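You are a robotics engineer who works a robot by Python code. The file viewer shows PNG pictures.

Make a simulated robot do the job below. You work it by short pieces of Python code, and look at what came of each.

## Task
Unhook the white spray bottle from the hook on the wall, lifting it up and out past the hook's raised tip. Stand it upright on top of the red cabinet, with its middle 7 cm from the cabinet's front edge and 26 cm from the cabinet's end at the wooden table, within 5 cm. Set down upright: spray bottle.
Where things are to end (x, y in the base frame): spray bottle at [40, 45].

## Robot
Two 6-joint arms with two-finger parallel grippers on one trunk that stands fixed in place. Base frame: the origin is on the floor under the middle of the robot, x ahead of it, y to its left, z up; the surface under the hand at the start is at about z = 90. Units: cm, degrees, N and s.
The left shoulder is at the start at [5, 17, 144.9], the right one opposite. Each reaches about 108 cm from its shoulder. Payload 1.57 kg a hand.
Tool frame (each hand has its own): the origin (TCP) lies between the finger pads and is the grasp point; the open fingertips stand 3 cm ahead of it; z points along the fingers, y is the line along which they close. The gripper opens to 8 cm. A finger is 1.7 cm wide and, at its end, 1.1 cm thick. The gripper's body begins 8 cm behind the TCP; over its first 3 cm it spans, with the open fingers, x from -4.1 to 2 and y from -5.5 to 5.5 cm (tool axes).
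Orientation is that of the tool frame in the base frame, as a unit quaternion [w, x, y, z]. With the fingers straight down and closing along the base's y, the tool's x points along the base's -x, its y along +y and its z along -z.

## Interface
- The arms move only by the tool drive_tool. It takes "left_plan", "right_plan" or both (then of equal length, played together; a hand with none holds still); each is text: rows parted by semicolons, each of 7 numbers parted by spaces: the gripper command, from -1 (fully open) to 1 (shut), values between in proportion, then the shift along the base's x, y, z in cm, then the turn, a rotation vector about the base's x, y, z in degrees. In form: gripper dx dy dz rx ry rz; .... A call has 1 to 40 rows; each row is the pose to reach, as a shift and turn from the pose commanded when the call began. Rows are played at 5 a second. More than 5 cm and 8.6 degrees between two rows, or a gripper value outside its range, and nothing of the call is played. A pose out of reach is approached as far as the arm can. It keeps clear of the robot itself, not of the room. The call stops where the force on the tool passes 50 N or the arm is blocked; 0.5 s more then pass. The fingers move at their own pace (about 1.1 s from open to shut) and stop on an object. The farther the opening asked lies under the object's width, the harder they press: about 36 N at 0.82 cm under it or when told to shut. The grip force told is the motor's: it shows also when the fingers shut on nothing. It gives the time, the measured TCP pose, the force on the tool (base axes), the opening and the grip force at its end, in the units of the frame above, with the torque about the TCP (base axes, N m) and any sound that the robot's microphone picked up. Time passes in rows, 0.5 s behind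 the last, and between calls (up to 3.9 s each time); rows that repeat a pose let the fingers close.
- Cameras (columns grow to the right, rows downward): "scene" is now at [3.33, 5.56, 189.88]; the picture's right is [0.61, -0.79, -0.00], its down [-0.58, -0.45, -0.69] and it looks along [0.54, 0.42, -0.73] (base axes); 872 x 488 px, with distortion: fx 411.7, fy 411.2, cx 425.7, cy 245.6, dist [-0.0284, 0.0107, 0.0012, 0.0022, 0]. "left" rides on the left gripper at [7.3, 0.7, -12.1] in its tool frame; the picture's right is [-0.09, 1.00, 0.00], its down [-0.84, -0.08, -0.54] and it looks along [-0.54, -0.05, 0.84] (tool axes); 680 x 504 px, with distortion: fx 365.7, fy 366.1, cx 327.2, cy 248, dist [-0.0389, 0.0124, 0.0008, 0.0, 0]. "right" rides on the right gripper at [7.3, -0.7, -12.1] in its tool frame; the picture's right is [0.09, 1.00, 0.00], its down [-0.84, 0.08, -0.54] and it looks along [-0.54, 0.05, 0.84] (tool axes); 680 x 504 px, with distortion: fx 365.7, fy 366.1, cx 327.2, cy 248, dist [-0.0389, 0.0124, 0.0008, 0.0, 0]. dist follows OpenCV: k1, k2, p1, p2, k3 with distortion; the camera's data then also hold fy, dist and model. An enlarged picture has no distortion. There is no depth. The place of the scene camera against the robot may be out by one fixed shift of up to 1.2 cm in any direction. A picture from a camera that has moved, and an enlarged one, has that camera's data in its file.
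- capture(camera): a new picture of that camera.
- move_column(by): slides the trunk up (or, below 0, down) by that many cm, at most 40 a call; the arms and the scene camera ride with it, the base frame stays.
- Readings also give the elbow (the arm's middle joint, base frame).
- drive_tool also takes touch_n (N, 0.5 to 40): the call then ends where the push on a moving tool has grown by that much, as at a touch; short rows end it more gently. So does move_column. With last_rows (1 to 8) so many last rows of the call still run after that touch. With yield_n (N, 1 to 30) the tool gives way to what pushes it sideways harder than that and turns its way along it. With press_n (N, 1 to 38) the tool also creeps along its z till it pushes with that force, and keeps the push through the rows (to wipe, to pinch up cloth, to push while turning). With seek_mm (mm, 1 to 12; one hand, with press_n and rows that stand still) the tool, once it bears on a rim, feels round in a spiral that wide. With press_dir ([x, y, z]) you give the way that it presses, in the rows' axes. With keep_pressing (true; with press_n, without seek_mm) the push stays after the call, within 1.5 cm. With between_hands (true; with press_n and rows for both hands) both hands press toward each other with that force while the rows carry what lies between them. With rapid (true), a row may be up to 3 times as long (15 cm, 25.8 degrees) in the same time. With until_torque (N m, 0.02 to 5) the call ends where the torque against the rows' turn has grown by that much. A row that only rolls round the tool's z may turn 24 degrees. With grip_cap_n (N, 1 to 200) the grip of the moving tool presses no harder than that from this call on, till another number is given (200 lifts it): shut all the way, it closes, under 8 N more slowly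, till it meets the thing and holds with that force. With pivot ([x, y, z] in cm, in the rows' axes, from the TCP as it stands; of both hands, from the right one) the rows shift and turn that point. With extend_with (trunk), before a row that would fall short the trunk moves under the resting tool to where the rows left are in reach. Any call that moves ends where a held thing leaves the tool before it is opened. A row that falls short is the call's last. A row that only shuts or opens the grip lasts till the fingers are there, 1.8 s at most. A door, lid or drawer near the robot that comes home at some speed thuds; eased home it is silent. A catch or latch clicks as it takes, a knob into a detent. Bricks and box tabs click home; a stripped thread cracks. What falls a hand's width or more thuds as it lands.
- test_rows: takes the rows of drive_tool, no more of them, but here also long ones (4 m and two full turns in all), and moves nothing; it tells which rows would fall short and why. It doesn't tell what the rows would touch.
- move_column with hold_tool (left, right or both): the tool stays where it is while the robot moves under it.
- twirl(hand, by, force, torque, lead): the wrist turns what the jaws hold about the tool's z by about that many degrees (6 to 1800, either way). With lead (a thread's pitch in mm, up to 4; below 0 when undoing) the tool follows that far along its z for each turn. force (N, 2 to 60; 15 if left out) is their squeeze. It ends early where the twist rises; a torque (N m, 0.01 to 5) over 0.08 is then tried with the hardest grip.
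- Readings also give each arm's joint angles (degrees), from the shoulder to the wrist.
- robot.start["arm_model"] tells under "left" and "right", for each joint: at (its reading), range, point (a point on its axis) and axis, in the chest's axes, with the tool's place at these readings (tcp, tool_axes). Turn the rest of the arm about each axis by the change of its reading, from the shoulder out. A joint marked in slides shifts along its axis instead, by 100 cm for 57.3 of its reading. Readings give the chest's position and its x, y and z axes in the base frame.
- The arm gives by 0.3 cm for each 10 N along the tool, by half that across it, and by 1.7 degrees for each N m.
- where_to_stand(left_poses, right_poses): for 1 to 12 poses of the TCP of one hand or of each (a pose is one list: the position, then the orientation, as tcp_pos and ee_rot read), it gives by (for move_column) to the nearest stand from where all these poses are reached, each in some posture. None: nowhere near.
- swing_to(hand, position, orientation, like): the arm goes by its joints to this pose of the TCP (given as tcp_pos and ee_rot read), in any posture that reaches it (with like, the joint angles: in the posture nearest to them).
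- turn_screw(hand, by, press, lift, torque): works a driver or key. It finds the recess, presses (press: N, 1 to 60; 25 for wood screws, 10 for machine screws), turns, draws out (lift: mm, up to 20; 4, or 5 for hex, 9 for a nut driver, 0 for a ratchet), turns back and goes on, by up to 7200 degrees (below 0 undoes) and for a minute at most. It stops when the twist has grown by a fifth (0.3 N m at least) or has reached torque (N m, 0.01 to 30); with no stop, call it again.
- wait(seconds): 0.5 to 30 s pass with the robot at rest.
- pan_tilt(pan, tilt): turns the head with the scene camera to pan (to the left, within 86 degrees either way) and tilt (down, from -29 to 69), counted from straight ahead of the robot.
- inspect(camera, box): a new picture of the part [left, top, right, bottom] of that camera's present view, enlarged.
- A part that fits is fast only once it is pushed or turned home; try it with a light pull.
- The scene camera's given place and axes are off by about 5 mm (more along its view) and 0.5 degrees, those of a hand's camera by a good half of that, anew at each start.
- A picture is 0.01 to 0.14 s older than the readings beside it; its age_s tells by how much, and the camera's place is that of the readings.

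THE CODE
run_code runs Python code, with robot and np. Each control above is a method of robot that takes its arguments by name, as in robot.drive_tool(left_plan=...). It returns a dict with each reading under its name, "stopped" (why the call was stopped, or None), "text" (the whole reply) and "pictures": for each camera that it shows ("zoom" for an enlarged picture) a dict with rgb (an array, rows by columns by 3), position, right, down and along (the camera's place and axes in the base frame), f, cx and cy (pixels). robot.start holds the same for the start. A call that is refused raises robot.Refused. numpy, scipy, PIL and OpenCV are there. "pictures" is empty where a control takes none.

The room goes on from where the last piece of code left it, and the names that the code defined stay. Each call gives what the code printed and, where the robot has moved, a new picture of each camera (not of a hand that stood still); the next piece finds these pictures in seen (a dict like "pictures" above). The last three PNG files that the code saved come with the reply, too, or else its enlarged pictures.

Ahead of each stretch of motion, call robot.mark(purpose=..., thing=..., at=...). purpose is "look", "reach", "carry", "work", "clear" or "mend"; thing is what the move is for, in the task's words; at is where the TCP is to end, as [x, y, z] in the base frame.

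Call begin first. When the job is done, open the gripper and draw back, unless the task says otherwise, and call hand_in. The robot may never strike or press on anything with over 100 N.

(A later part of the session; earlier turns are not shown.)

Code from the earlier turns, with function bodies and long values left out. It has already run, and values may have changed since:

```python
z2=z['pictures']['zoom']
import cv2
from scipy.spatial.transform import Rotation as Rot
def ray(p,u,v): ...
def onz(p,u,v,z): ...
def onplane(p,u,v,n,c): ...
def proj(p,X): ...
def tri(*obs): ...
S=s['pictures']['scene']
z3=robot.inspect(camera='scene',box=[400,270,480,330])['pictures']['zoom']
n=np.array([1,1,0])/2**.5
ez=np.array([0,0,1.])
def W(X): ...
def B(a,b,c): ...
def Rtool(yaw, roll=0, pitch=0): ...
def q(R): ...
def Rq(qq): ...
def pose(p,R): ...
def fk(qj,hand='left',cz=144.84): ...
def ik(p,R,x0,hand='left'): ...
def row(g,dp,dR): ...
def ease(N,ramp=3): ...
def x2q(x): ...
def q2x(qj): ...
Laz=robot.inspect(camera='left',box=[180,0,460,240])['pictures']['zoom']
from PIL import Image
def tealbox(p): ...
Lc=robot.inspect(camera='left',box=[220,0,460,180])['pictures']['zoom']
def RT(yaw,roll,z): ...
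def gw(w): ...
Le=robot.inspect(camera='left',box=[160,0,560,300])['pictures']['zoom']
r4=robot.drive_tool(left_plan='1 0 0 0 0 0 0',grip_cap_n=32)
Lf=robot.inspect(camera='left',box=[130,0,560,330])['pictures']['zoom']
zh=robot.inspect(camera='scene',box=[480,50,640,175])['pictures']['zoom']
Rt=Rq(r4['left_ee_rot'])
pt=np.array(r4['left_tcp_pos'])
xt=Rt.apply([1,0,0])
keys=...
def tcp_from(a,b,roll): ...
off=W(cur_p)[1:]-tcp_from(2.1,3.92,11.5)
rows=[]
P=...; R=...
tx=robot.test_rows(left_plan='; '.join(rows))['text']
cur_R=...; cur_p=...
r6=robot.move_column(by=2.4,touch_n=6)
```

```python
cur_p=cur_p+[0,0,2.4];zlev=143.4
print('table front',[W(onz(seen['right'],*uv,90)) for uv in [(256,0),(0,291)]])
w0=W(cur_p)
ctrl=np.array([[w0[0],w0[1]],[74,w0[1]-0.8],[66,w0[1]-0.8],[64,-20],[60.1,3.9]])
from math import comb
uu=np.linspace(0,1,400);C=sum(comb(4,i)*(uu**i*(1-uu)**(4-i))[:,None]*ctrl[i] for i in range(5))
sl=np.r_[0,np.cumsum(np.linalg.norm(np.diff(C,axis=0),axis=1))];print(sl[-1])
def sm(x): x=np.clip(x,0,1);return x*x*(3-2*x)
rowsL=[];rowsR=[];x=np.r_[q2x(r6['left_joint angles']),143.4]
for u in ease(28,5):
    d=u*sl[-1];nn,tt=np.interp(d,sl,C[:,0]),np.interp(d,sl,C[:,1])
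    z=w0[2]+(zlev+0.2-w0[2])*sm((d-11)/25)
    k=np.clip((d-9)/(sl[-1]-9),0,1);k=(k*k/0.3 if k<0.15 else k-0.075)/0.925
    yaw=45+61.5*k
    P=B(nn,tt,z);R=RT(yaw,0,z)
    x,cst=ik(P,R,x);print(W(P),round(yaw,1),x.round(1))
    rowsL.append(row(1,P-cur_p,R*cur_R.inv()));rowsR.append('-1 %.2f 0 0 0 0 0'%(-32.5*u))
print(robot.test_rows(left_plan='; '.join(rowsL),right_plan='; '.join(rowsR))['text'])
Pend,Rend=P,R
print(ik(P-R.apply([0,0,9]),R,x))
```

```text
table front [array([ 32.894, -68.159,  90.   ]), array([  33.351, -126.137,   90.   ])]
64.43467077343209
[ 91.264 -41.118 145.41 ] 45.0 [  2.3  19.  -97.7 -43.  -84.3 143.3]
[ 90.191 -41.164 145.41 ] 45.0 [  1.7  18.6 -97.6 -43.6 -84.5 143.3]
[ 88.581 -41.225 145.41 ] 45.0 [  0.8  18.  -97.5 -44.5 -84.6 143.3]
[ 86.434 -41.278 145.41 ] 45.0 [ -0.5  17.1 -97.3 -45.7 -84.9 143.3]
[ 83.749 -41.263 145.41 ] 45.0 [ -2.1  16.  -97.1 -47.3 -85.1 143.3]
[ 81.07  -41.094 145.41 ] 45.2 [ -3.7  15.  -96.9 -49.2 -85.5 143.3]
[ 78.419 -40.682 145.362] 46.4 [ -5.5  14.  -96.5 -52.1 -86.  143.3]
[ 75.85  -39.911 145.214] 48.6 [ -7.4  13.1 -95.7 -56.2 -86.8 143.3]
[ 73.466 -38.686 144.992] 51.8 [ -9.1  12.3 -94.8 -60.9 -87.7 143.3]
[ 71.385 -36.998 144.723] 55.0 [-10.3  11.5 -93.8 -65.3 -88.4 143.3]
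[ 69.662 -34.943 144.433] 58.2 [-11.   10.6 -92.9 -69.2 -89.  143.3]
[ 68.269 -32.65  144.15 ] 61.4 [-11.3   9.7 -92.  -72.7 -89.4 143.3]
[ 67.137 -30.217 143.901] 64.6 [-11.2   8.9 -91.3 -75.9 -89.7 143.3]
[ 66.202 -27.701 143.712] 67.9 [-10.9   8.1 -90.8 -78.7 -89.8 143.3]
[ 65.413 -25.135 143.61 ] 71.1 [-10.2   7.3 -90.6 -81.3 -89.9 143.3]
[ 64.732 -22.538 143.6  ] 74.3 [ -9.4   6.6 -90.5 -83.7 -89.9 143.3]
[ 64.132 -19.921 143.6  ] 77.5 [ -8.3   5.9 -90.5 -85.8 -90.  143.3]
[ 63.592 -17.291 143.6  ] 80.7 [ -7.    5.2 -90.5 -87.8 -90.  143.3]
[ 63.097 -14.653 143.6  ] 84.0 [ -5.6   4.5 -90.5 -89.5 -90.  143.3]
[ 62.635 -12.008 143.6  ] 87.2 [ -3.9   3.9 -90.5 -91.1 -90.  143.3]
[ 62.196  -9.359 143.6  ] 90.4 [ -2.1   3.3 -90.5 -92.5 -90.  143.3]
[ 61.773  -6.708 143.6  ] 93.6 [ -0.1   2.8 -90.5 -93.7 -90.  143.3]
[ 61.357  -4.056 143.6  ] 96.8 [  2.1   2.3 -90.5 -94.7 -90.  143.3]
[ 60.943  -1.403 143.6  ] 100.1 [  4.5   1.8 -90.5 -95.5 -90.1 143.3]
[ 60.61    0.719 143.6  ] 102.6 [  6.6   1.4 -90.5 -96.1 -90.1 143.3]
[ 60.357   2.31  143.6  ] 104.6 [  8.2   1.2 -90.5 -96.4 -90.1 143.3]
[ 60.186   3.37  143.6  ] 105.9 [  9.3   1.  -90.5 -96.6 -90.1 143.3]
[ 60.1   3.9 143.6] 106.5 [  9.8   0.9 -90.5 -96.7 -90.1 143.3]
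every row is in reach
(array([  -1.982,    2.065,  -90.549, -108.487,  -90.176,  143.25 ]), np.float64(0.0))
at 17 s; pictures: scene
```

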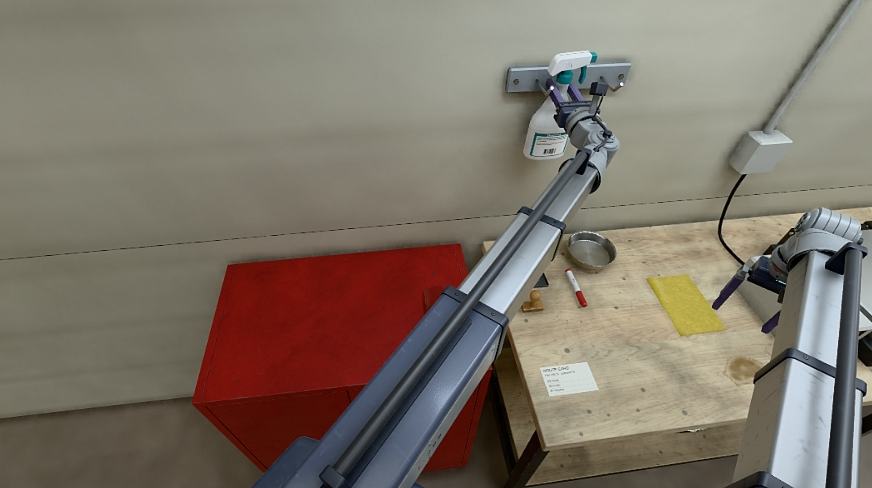

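```python
r7=robot.drive_tool(left_plan='; '.join(rowsL),right_plan='; '.join(rowsR));print(r7['stopped'],r7['text'],W(r7['left_tcp_pos']),W(r7['right_tcp_pos']))
cur_p,cur_R=Pend,Rend
zk=robot.inspect(camera='scene',box=[220,180,520,420])['pictures']['zoom']
```

```text
None t: 23.5
left_tcp_pos: [39.59, 45.31, 143.68]
left_ee_rot: [0.571, -0.418, -0.563, -0.426]
left_wrist_force: [0.3, 0.7, -8.1]
left_moment: [0.01, -0.01, 0.02]
left_width: 3.04
left_grasp_force: 31.0
left_joint angles: [9.9, 0.0, 0.7, 0.1, -90.8, -96.6, -90.0]
left_elbow: [36.18, 22.6, 143.25]
right_tcp_pos: [46.75, -16.89, 121.35]
right_ee_rot: [-0.001, 0.0, 1.0, 0.0]
right_wrist_force: [0.0, 0.1, -0.3]
right_moment: [-0.02, -0.02, 0.0]
right_width: 8.0
right_grasp_force: 0.0
right_joint angles: [-0.1, 0.0, 0.1, 0.9, 0.0, -90.1, 0.1]
right_elbow: [36.81, -17.23, 143.56]
left joints allow a turn about the tool's z of: [80.0, -260.0]
right joints allow a turn about the tool's z of: [170.0, -170.0]
trunk travel left (down, up): [-93.9, 3.1]
chest position: [0.15, -0.01, 143.32]
chest axes: [[1.0, 0.0, -0.0004], [0.0, 1.0, -0.0005], [0.0004, 0.0005, 1.0]]
head pan, tilt: [37.9, 46.7] [ 60.033   4.045 143.68 ] [ 21.114 -45.    121.35 ]
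at 23 s; pictures: scene, right, left, 068_zoom.png
```

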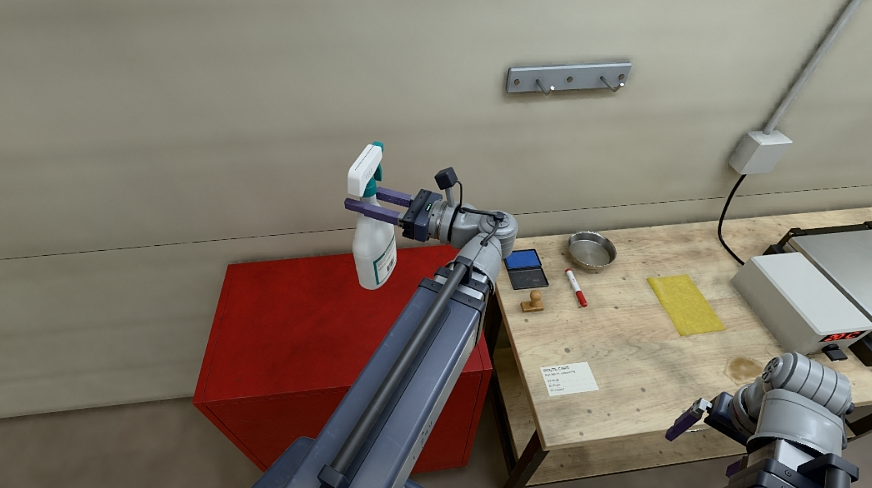

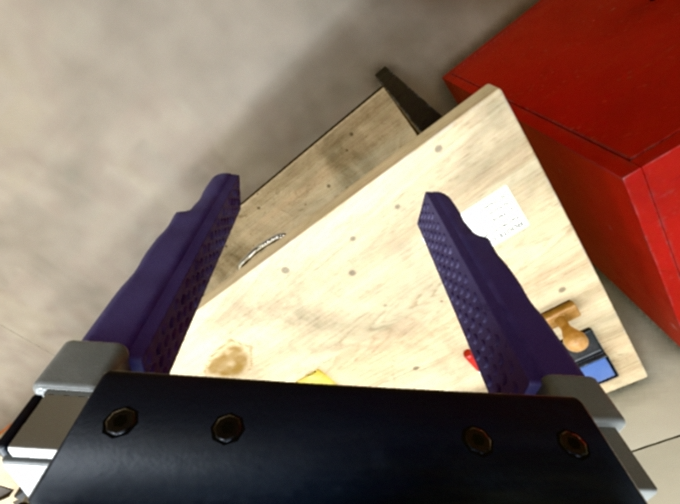

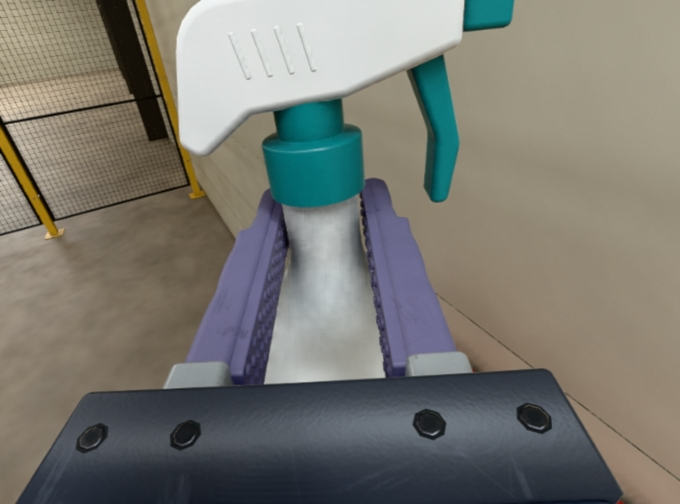

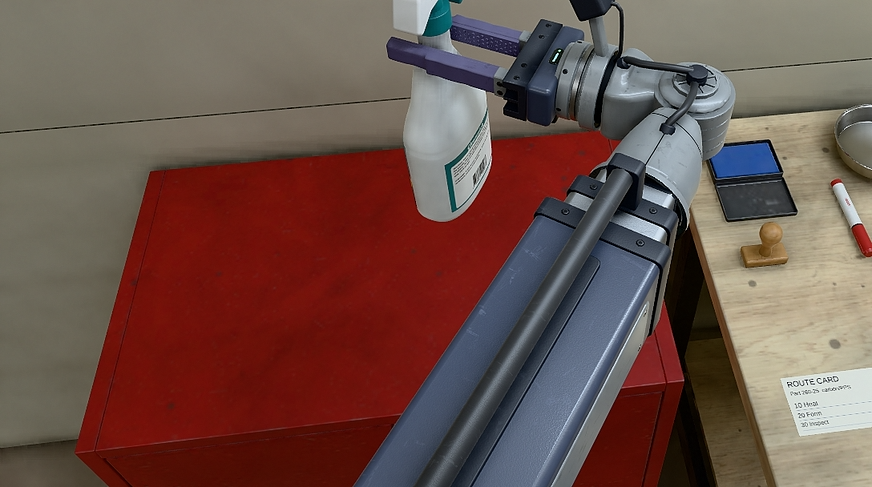

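```python
X,e=tri((zk,683,380),(seen['right'],622,178));print('cab front corner',W(X),e)
X,e=tri((seen['scene'],544,447),(seen['right'],499,88));print('table front corner',W(X),e)
print('cab front left',W(onz(zk,76,454,89.5)))
print('bottle bottom before lift',W(onplane(zh,285,456,n,91.3)))
for P_ in (S,seen['scene']): print(proj(P_,[[39.7,45.3,90],[56.9,43.7,90]]))
zl=robot.inspect(camera='scene',box=[300,130,460,300])['pictures']['zoom']
im=np.ascontiguousarray(zl['rgb'].copy())
pt=np.array(r7['left_tcp_pos']);Rt=Rq(r7['left_ee_rot'])
for h in (0,-10,-20.3):
    th=np.linspace(0,2*np.pi,40);a,b=((1.4,1.4) if h==0 else (5.4,2.8))
    pts=pt+Rt.apply(np.stack([th*0+h,a*np.cos(th),b*np.sin(th)-0.2],1))
    for u,v in proj(zl,pts): cv2.circle(im,(int(u),int(v)),1,(255,255,0),-1)
Image.fromarray(im).save('ov.png')
```

```text
cab front corner [ 54.057 -21.694  88.349] [0.14, 0.14]
table front corner [ 33.809 -29.349  87.247] [0.13, 0.13]
cab front left [53.099 53.406 89.5  ]
bottle bottom before lift [ 91.3   -34.277 121.71 ]
[[391.923 357.609]
 [435.617 317.509]]
[[391.806 354.807]
 [435.913 314.558]]
at 23 s; pictures: ov.png
```

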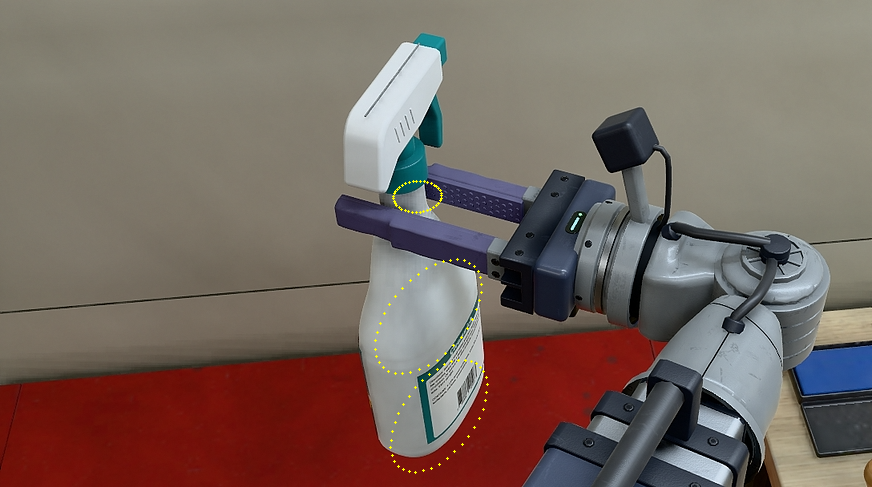

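```python
robot.mark(purpose='carry',thing='white spray bottle',at=[39.7,45.3,109])
r8=robot.move_column(by=-31.5);print(r8['stopped'],r8['left_tcp_pos'],r8['left_wrist_force'],r8['right_wrist_force'])
if not r8['stopped']:
    r9=robot.move_column(by=-6,touch_n=5);print(r9['stopped'],r9['text'])
zm=robot.inspect(camera='scene',box=[300,130,470,310])['pictures']['zoom']
```

```text
None [39.65, 45.28, 112.09] [0.0, -0.5, -7.9] [0.6, -1.0, -0.6]
the force on the tool changed by as much as was asked; the commanded pose is now the measured one t: 30.3
left_tcp_pos: [39.6, 45.34, 108.98]
left_ee_rot: [0.571, -0.419, -0.563, -0.427]
left_wrist_force: [-0.6, 1.0, -7.3]
left_moment: [0.04, 0.0, 0.01]
left_width: 3.04
left_grasp_force: 31.4
left_joint angles: [9.9, 0.0, 0.7, 0.2, -90.9, -96.6, -90.0]
left_elbow: [36.07, 22.07, 108.74]
right_tcp_pos: [46.74, -16.77, 86.7]
right_ee_rot: [-0.001, 0.0, 1.0, -0.001]
right_wrist_force: [0.0, 0.1, 0.2]
right_moment: [0.0, 0.02, -0.01]
right_width: 8.0
right_grasp_force: 0.1
right_joint angles: [-0.1, 0.0, 0.1, 0.8, 0.0, -90.1, 0.1]
right_elbow: [36.81, -16.83, 108.81]
trunk travel left (down, up): [-59.2, 37.8]
chest position: [0.05, 0.09, 108.59]
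chest axes: [[1.0, 0.0001, -0.0005], [-0.0001, 1.0, -0.0009], [0.0005, 0.0009, 1.0]]
head pan, tilt: [37.9, 46.7]
stopped: the force on the tool changed by as much as was asked; the commanded pose is now the measured one
at 30 s; pictures: scene, right, left, 073_zoom.png
```

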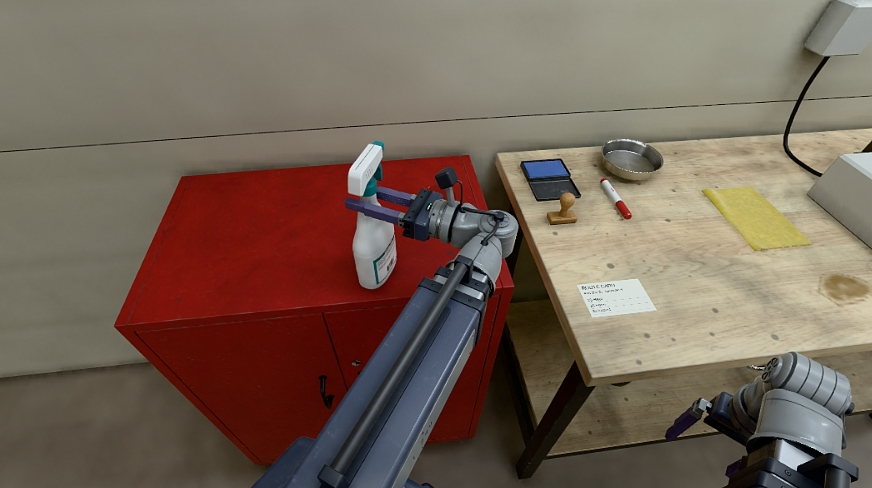

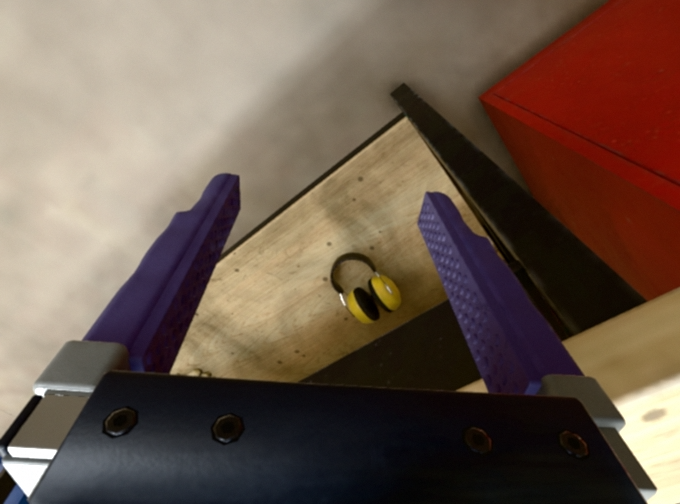

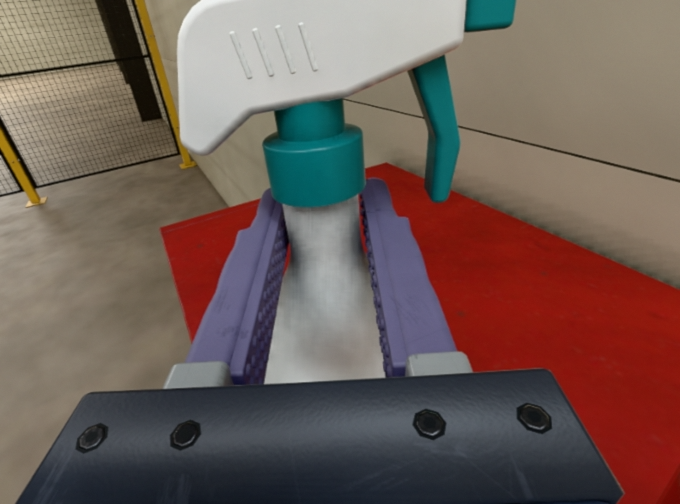

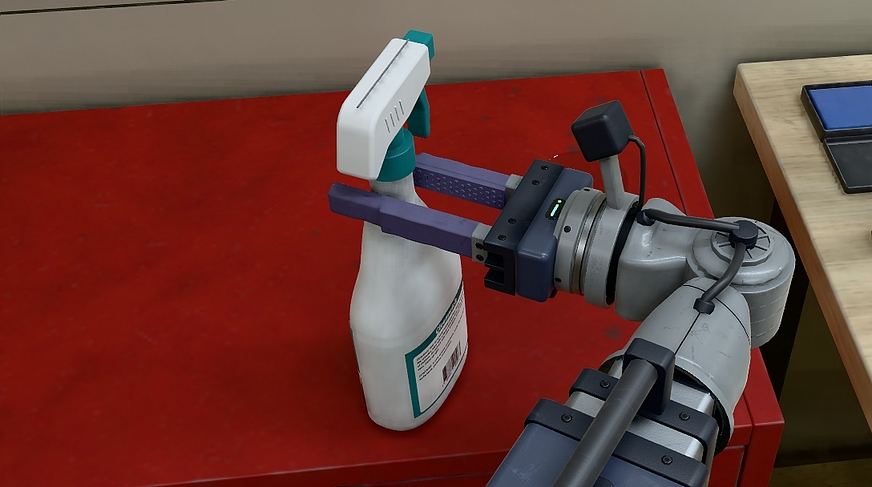

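```python
S2=seen['scene']
for k,o in dict(FR=[(zk,683,380),(zm,784,422)],BR=[(z2,642,50),(zm,663,69)],FL=[(zk,76,454),(S2,114,326)]).items():
    X,e=tri(*o);print(k,W(X),e)
Rt=Rq(r9['left_ee_rot']);zt=Rt.apply([0,0,1]);print('tool z',zt)
ax=np.cross(ez,zt);ax/=np.linalg.norm(ax)
dR=Rot.from_rotvec(ax*0.18/22)
rw=row(1,[0,0,-0.18],dR)
r10=robot.drive_tool(left_plan=rw);print(r10['stopped'],r10['text'])
```

```text
FR [ 53.285 -21.457  89.551] [0.14, 0.14]
BR [ 97.868 -21.363  89.75 ] [0.12, 0.12]
FL [52.858 53.119 90.031] [0.01, 0.01]
tool z [-0.285  0.958  0.016]
None t: 30.8
left_tcp_pos: [39.71, 45.26, 108.87]
left_ee_rot: [0.571, -0.421, -0.563, -0.423]
left_wrist_force: [-0.2, -0.6, -6.8]
left_moment: [0.03, 0.03, -0.02]
left_width: 3.04
left_grasp_force: 31.2
left_joint angles: [9.9, 0.0, 0.7, 0.1, -90.6, -96.6, -90.3]
left_elbow: [36.07, 22.07, 108.74]
right_tcp_pos: [46.71, -16.82, 86.71]
right_ee_rot: [-0.001, 0.0, 1.0, 0.0]
right_wrist_force: [0.6, -0.4, 0.1]
right_moment: [-0.01, 0.02, 0.01]
right_width: 8.0
right_grasp_force: 0.1
right_joint angles: [-0.1, 0.0, 0.1, 0.8, 0.0, -90.1, 0.1]
right_elbow: [36.81, -16.83, 108.81]
left joints allow a turn about the tool's z of: [80.0, -260.0]
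trunk travel left (down, up): [-59.2, 37.8]
chest position: [0.03, 0.04, 108.6]
chest axes: [[1.0, 0.0, -0.0003], [0.0, 1.0, -0.0005], [0.0003, 0.0005, 1.0]]
head pan, tilt: [37.9, 46.7]
at 31 s; pictures: scene, left
```

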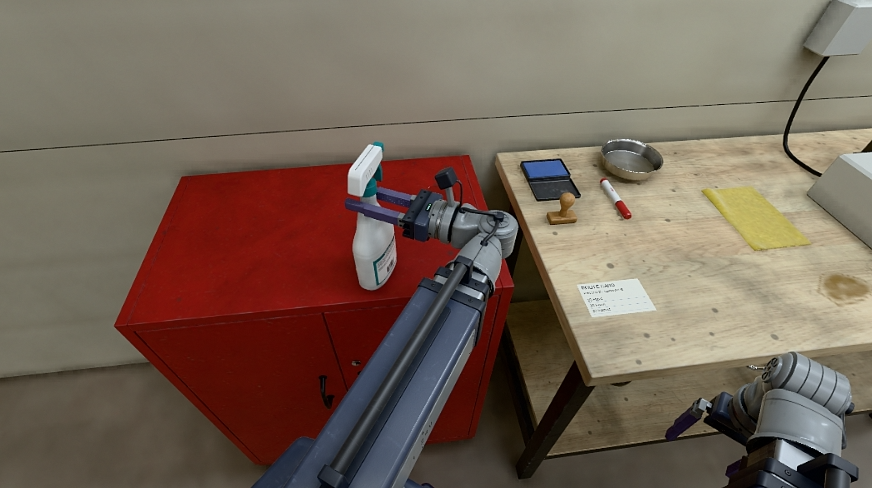

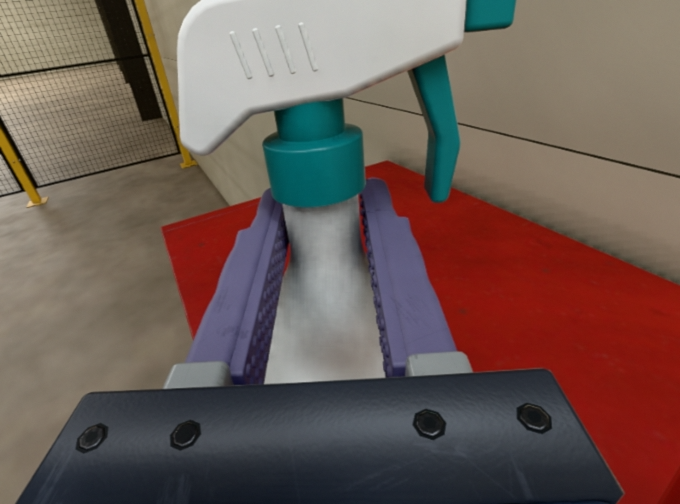

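```python
rw=row(1,[0,0,-0.2],Rot.from_rotvec(ax*0.2/22))
r11=robot.drive_tool(left_plan=rw);print(r11['stopped'],r11['left_tcp_pos'],r11['left_wrist_force'],r11['left_moment'],Rq(r11['left_ee_rot']).apply([1,0,0]))
zn=robot.inspect(camera='scene',box=[330,230,430,305])['pictures']['zoom']
```

```text
None [39.61, 45.28, 108.81] [1.3, 0.1, 3.4] [0.11, 0.12, 0.05] [ 0.005 -0.007  1.   ]
at 31 s; pictures: scene, left, 078_zoom.png
```

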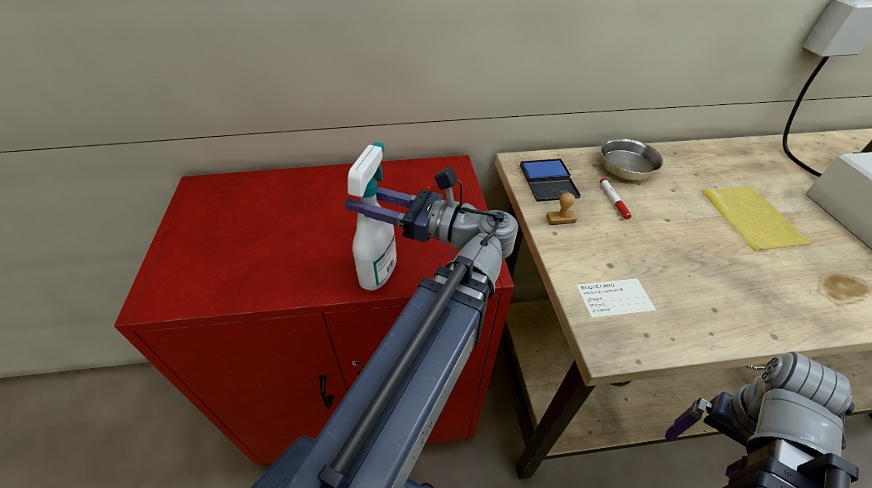

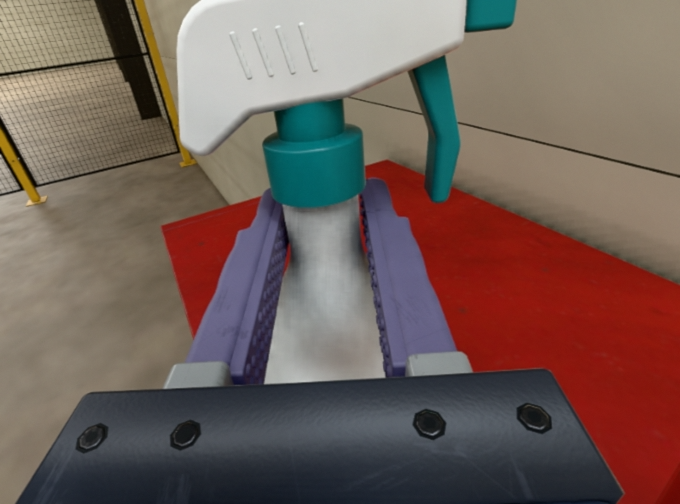

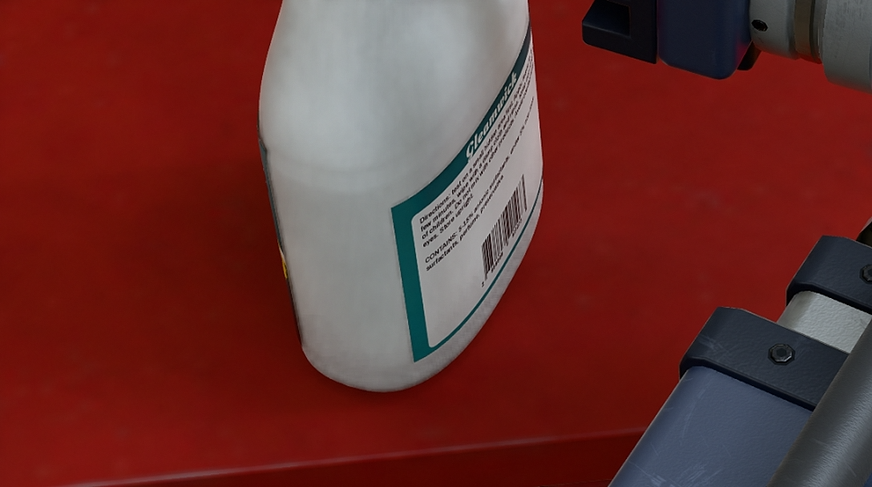

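```python
back=-np.array([zt[0],zt[1],0]);back/=np.linalg.norm(back)
I=Rot.identity()
rows=[row(gw(4.8),[0,0,0],I)]
for u in ease(8,3):
    d=11.5*u
    rows.append(row(gw(4.8) if d<7 else -1,back*d,I))
tx=robot.test_rows(left_plan='; '.join(rows))['text'];print(tx)
if 'every row' in tx:
    robot.mark(purpose='clear',thing='white spray bottle',at=[float(v) for v in np.array(r11['left_tcp_pos'])+back*11.5])
    r12=robot.drive_tool(left_plan='; '.join(rows));print(r12['stopped'],r12['text'])
    zo=robot.inspect(camera='scene',box=[300,130,530,320])['pictures']['zoom']
```

```text
every row is in reach
None t: 35.1
left_tcp_pos: [43.08, 34.21, 108.56]
left_ee_rot: [-0.565, 0.424, 0.567, 0.423]
left_wrist_force: [0.2, 0.0, 0.3]
left_moment: [0.01, 0.03, -0.01]
left_width: 8.0
left_grasp_force: 0.1
left_joint angles: [-4.9, 0.0, 1.5, 1.0, -89.8, -111.4, -90.0]
left_elbow: [39.18, 14.0, 108.74]
right_tcp_pos: [46.78, -16.83, 86.66]
right_ee_rot: [-0.001, 0.0, 1.0, 0.0]
right_wrist_force: [0.2, -0.5, 0.7]
right_moment: [0.01, 0.0, 0.0]
right_width: 8.0
right_grasp_force: 0.1
right_joint angles: [-0.1, 0.0, 0.1, 0.8, 0.0, -90.1, 0.1]
right_elbow: [36.76, -16.83, 108.78]
left joints allow a turn about the tool's z of: [80.0, -260.0]
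trunk travel left (down, up): [-59.2, 37.8]
chest position: [-0.08, 0.01, 108.79]
chest axes: [[1.0, 0.0, -0.0001], [0.0, 1.0, 0.0], [0.0001, 0.0, 1.0]]
head pan, tilt: [37.9, 46.7]
at 35 s; pictures: scene, left, 082_zoom.png
```

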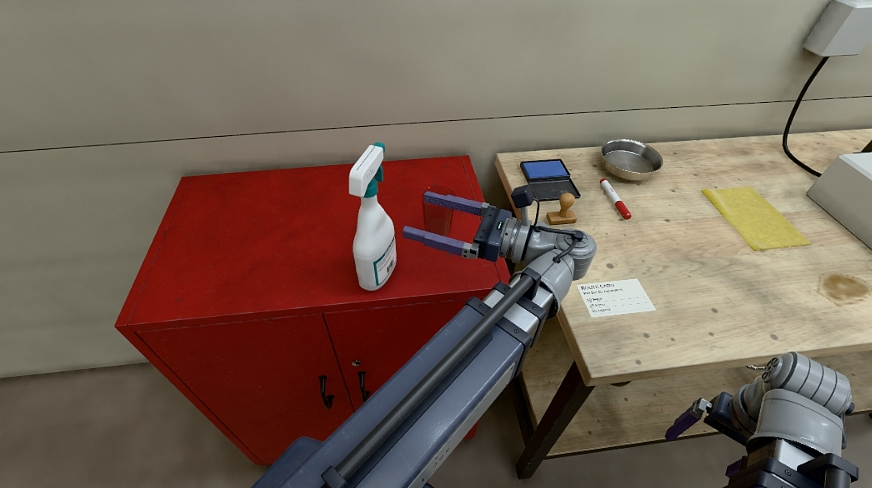

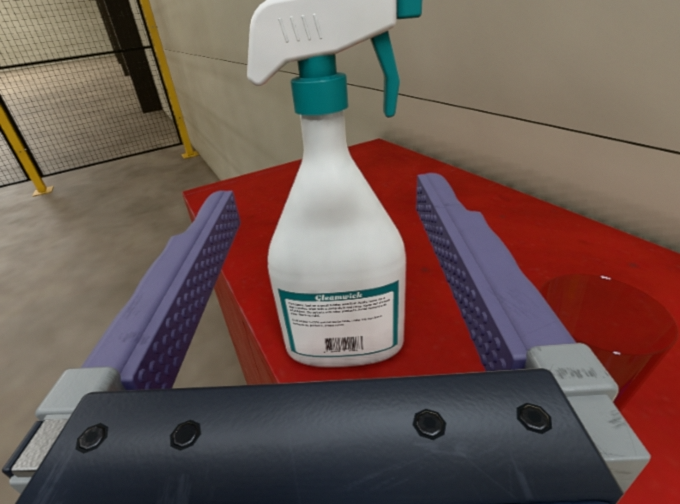

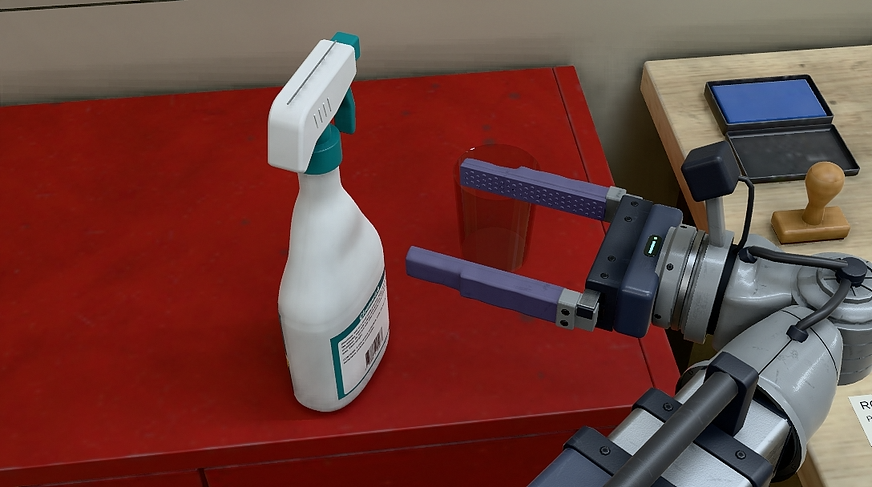

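```python
X,e=tri((zo,320,183),(seen['left'],324,135));print('neck',X,e,'from front',W(X)[0]-53.2,'from end',W(X)[1]+21.4)
X,e=tri((zo,497,166),(seen['left'],608,314));print('glass rim now',W(X),e,'at start',W(onz(z3,396,240,X[2])))
```

```text
neck [ 39.268  45.675 108.816] [0.34, 0.34] from front 6.8635530877699935 from end 25.929955636909845
glass rim now [73.765 -9.556 96.979] [0.12, 0.12] at start [72.398 -9.244 96.979]
at 35 s; pictures: none, as the robot has not moved
```

Request:
hand_in()

```text
Handed in.
```

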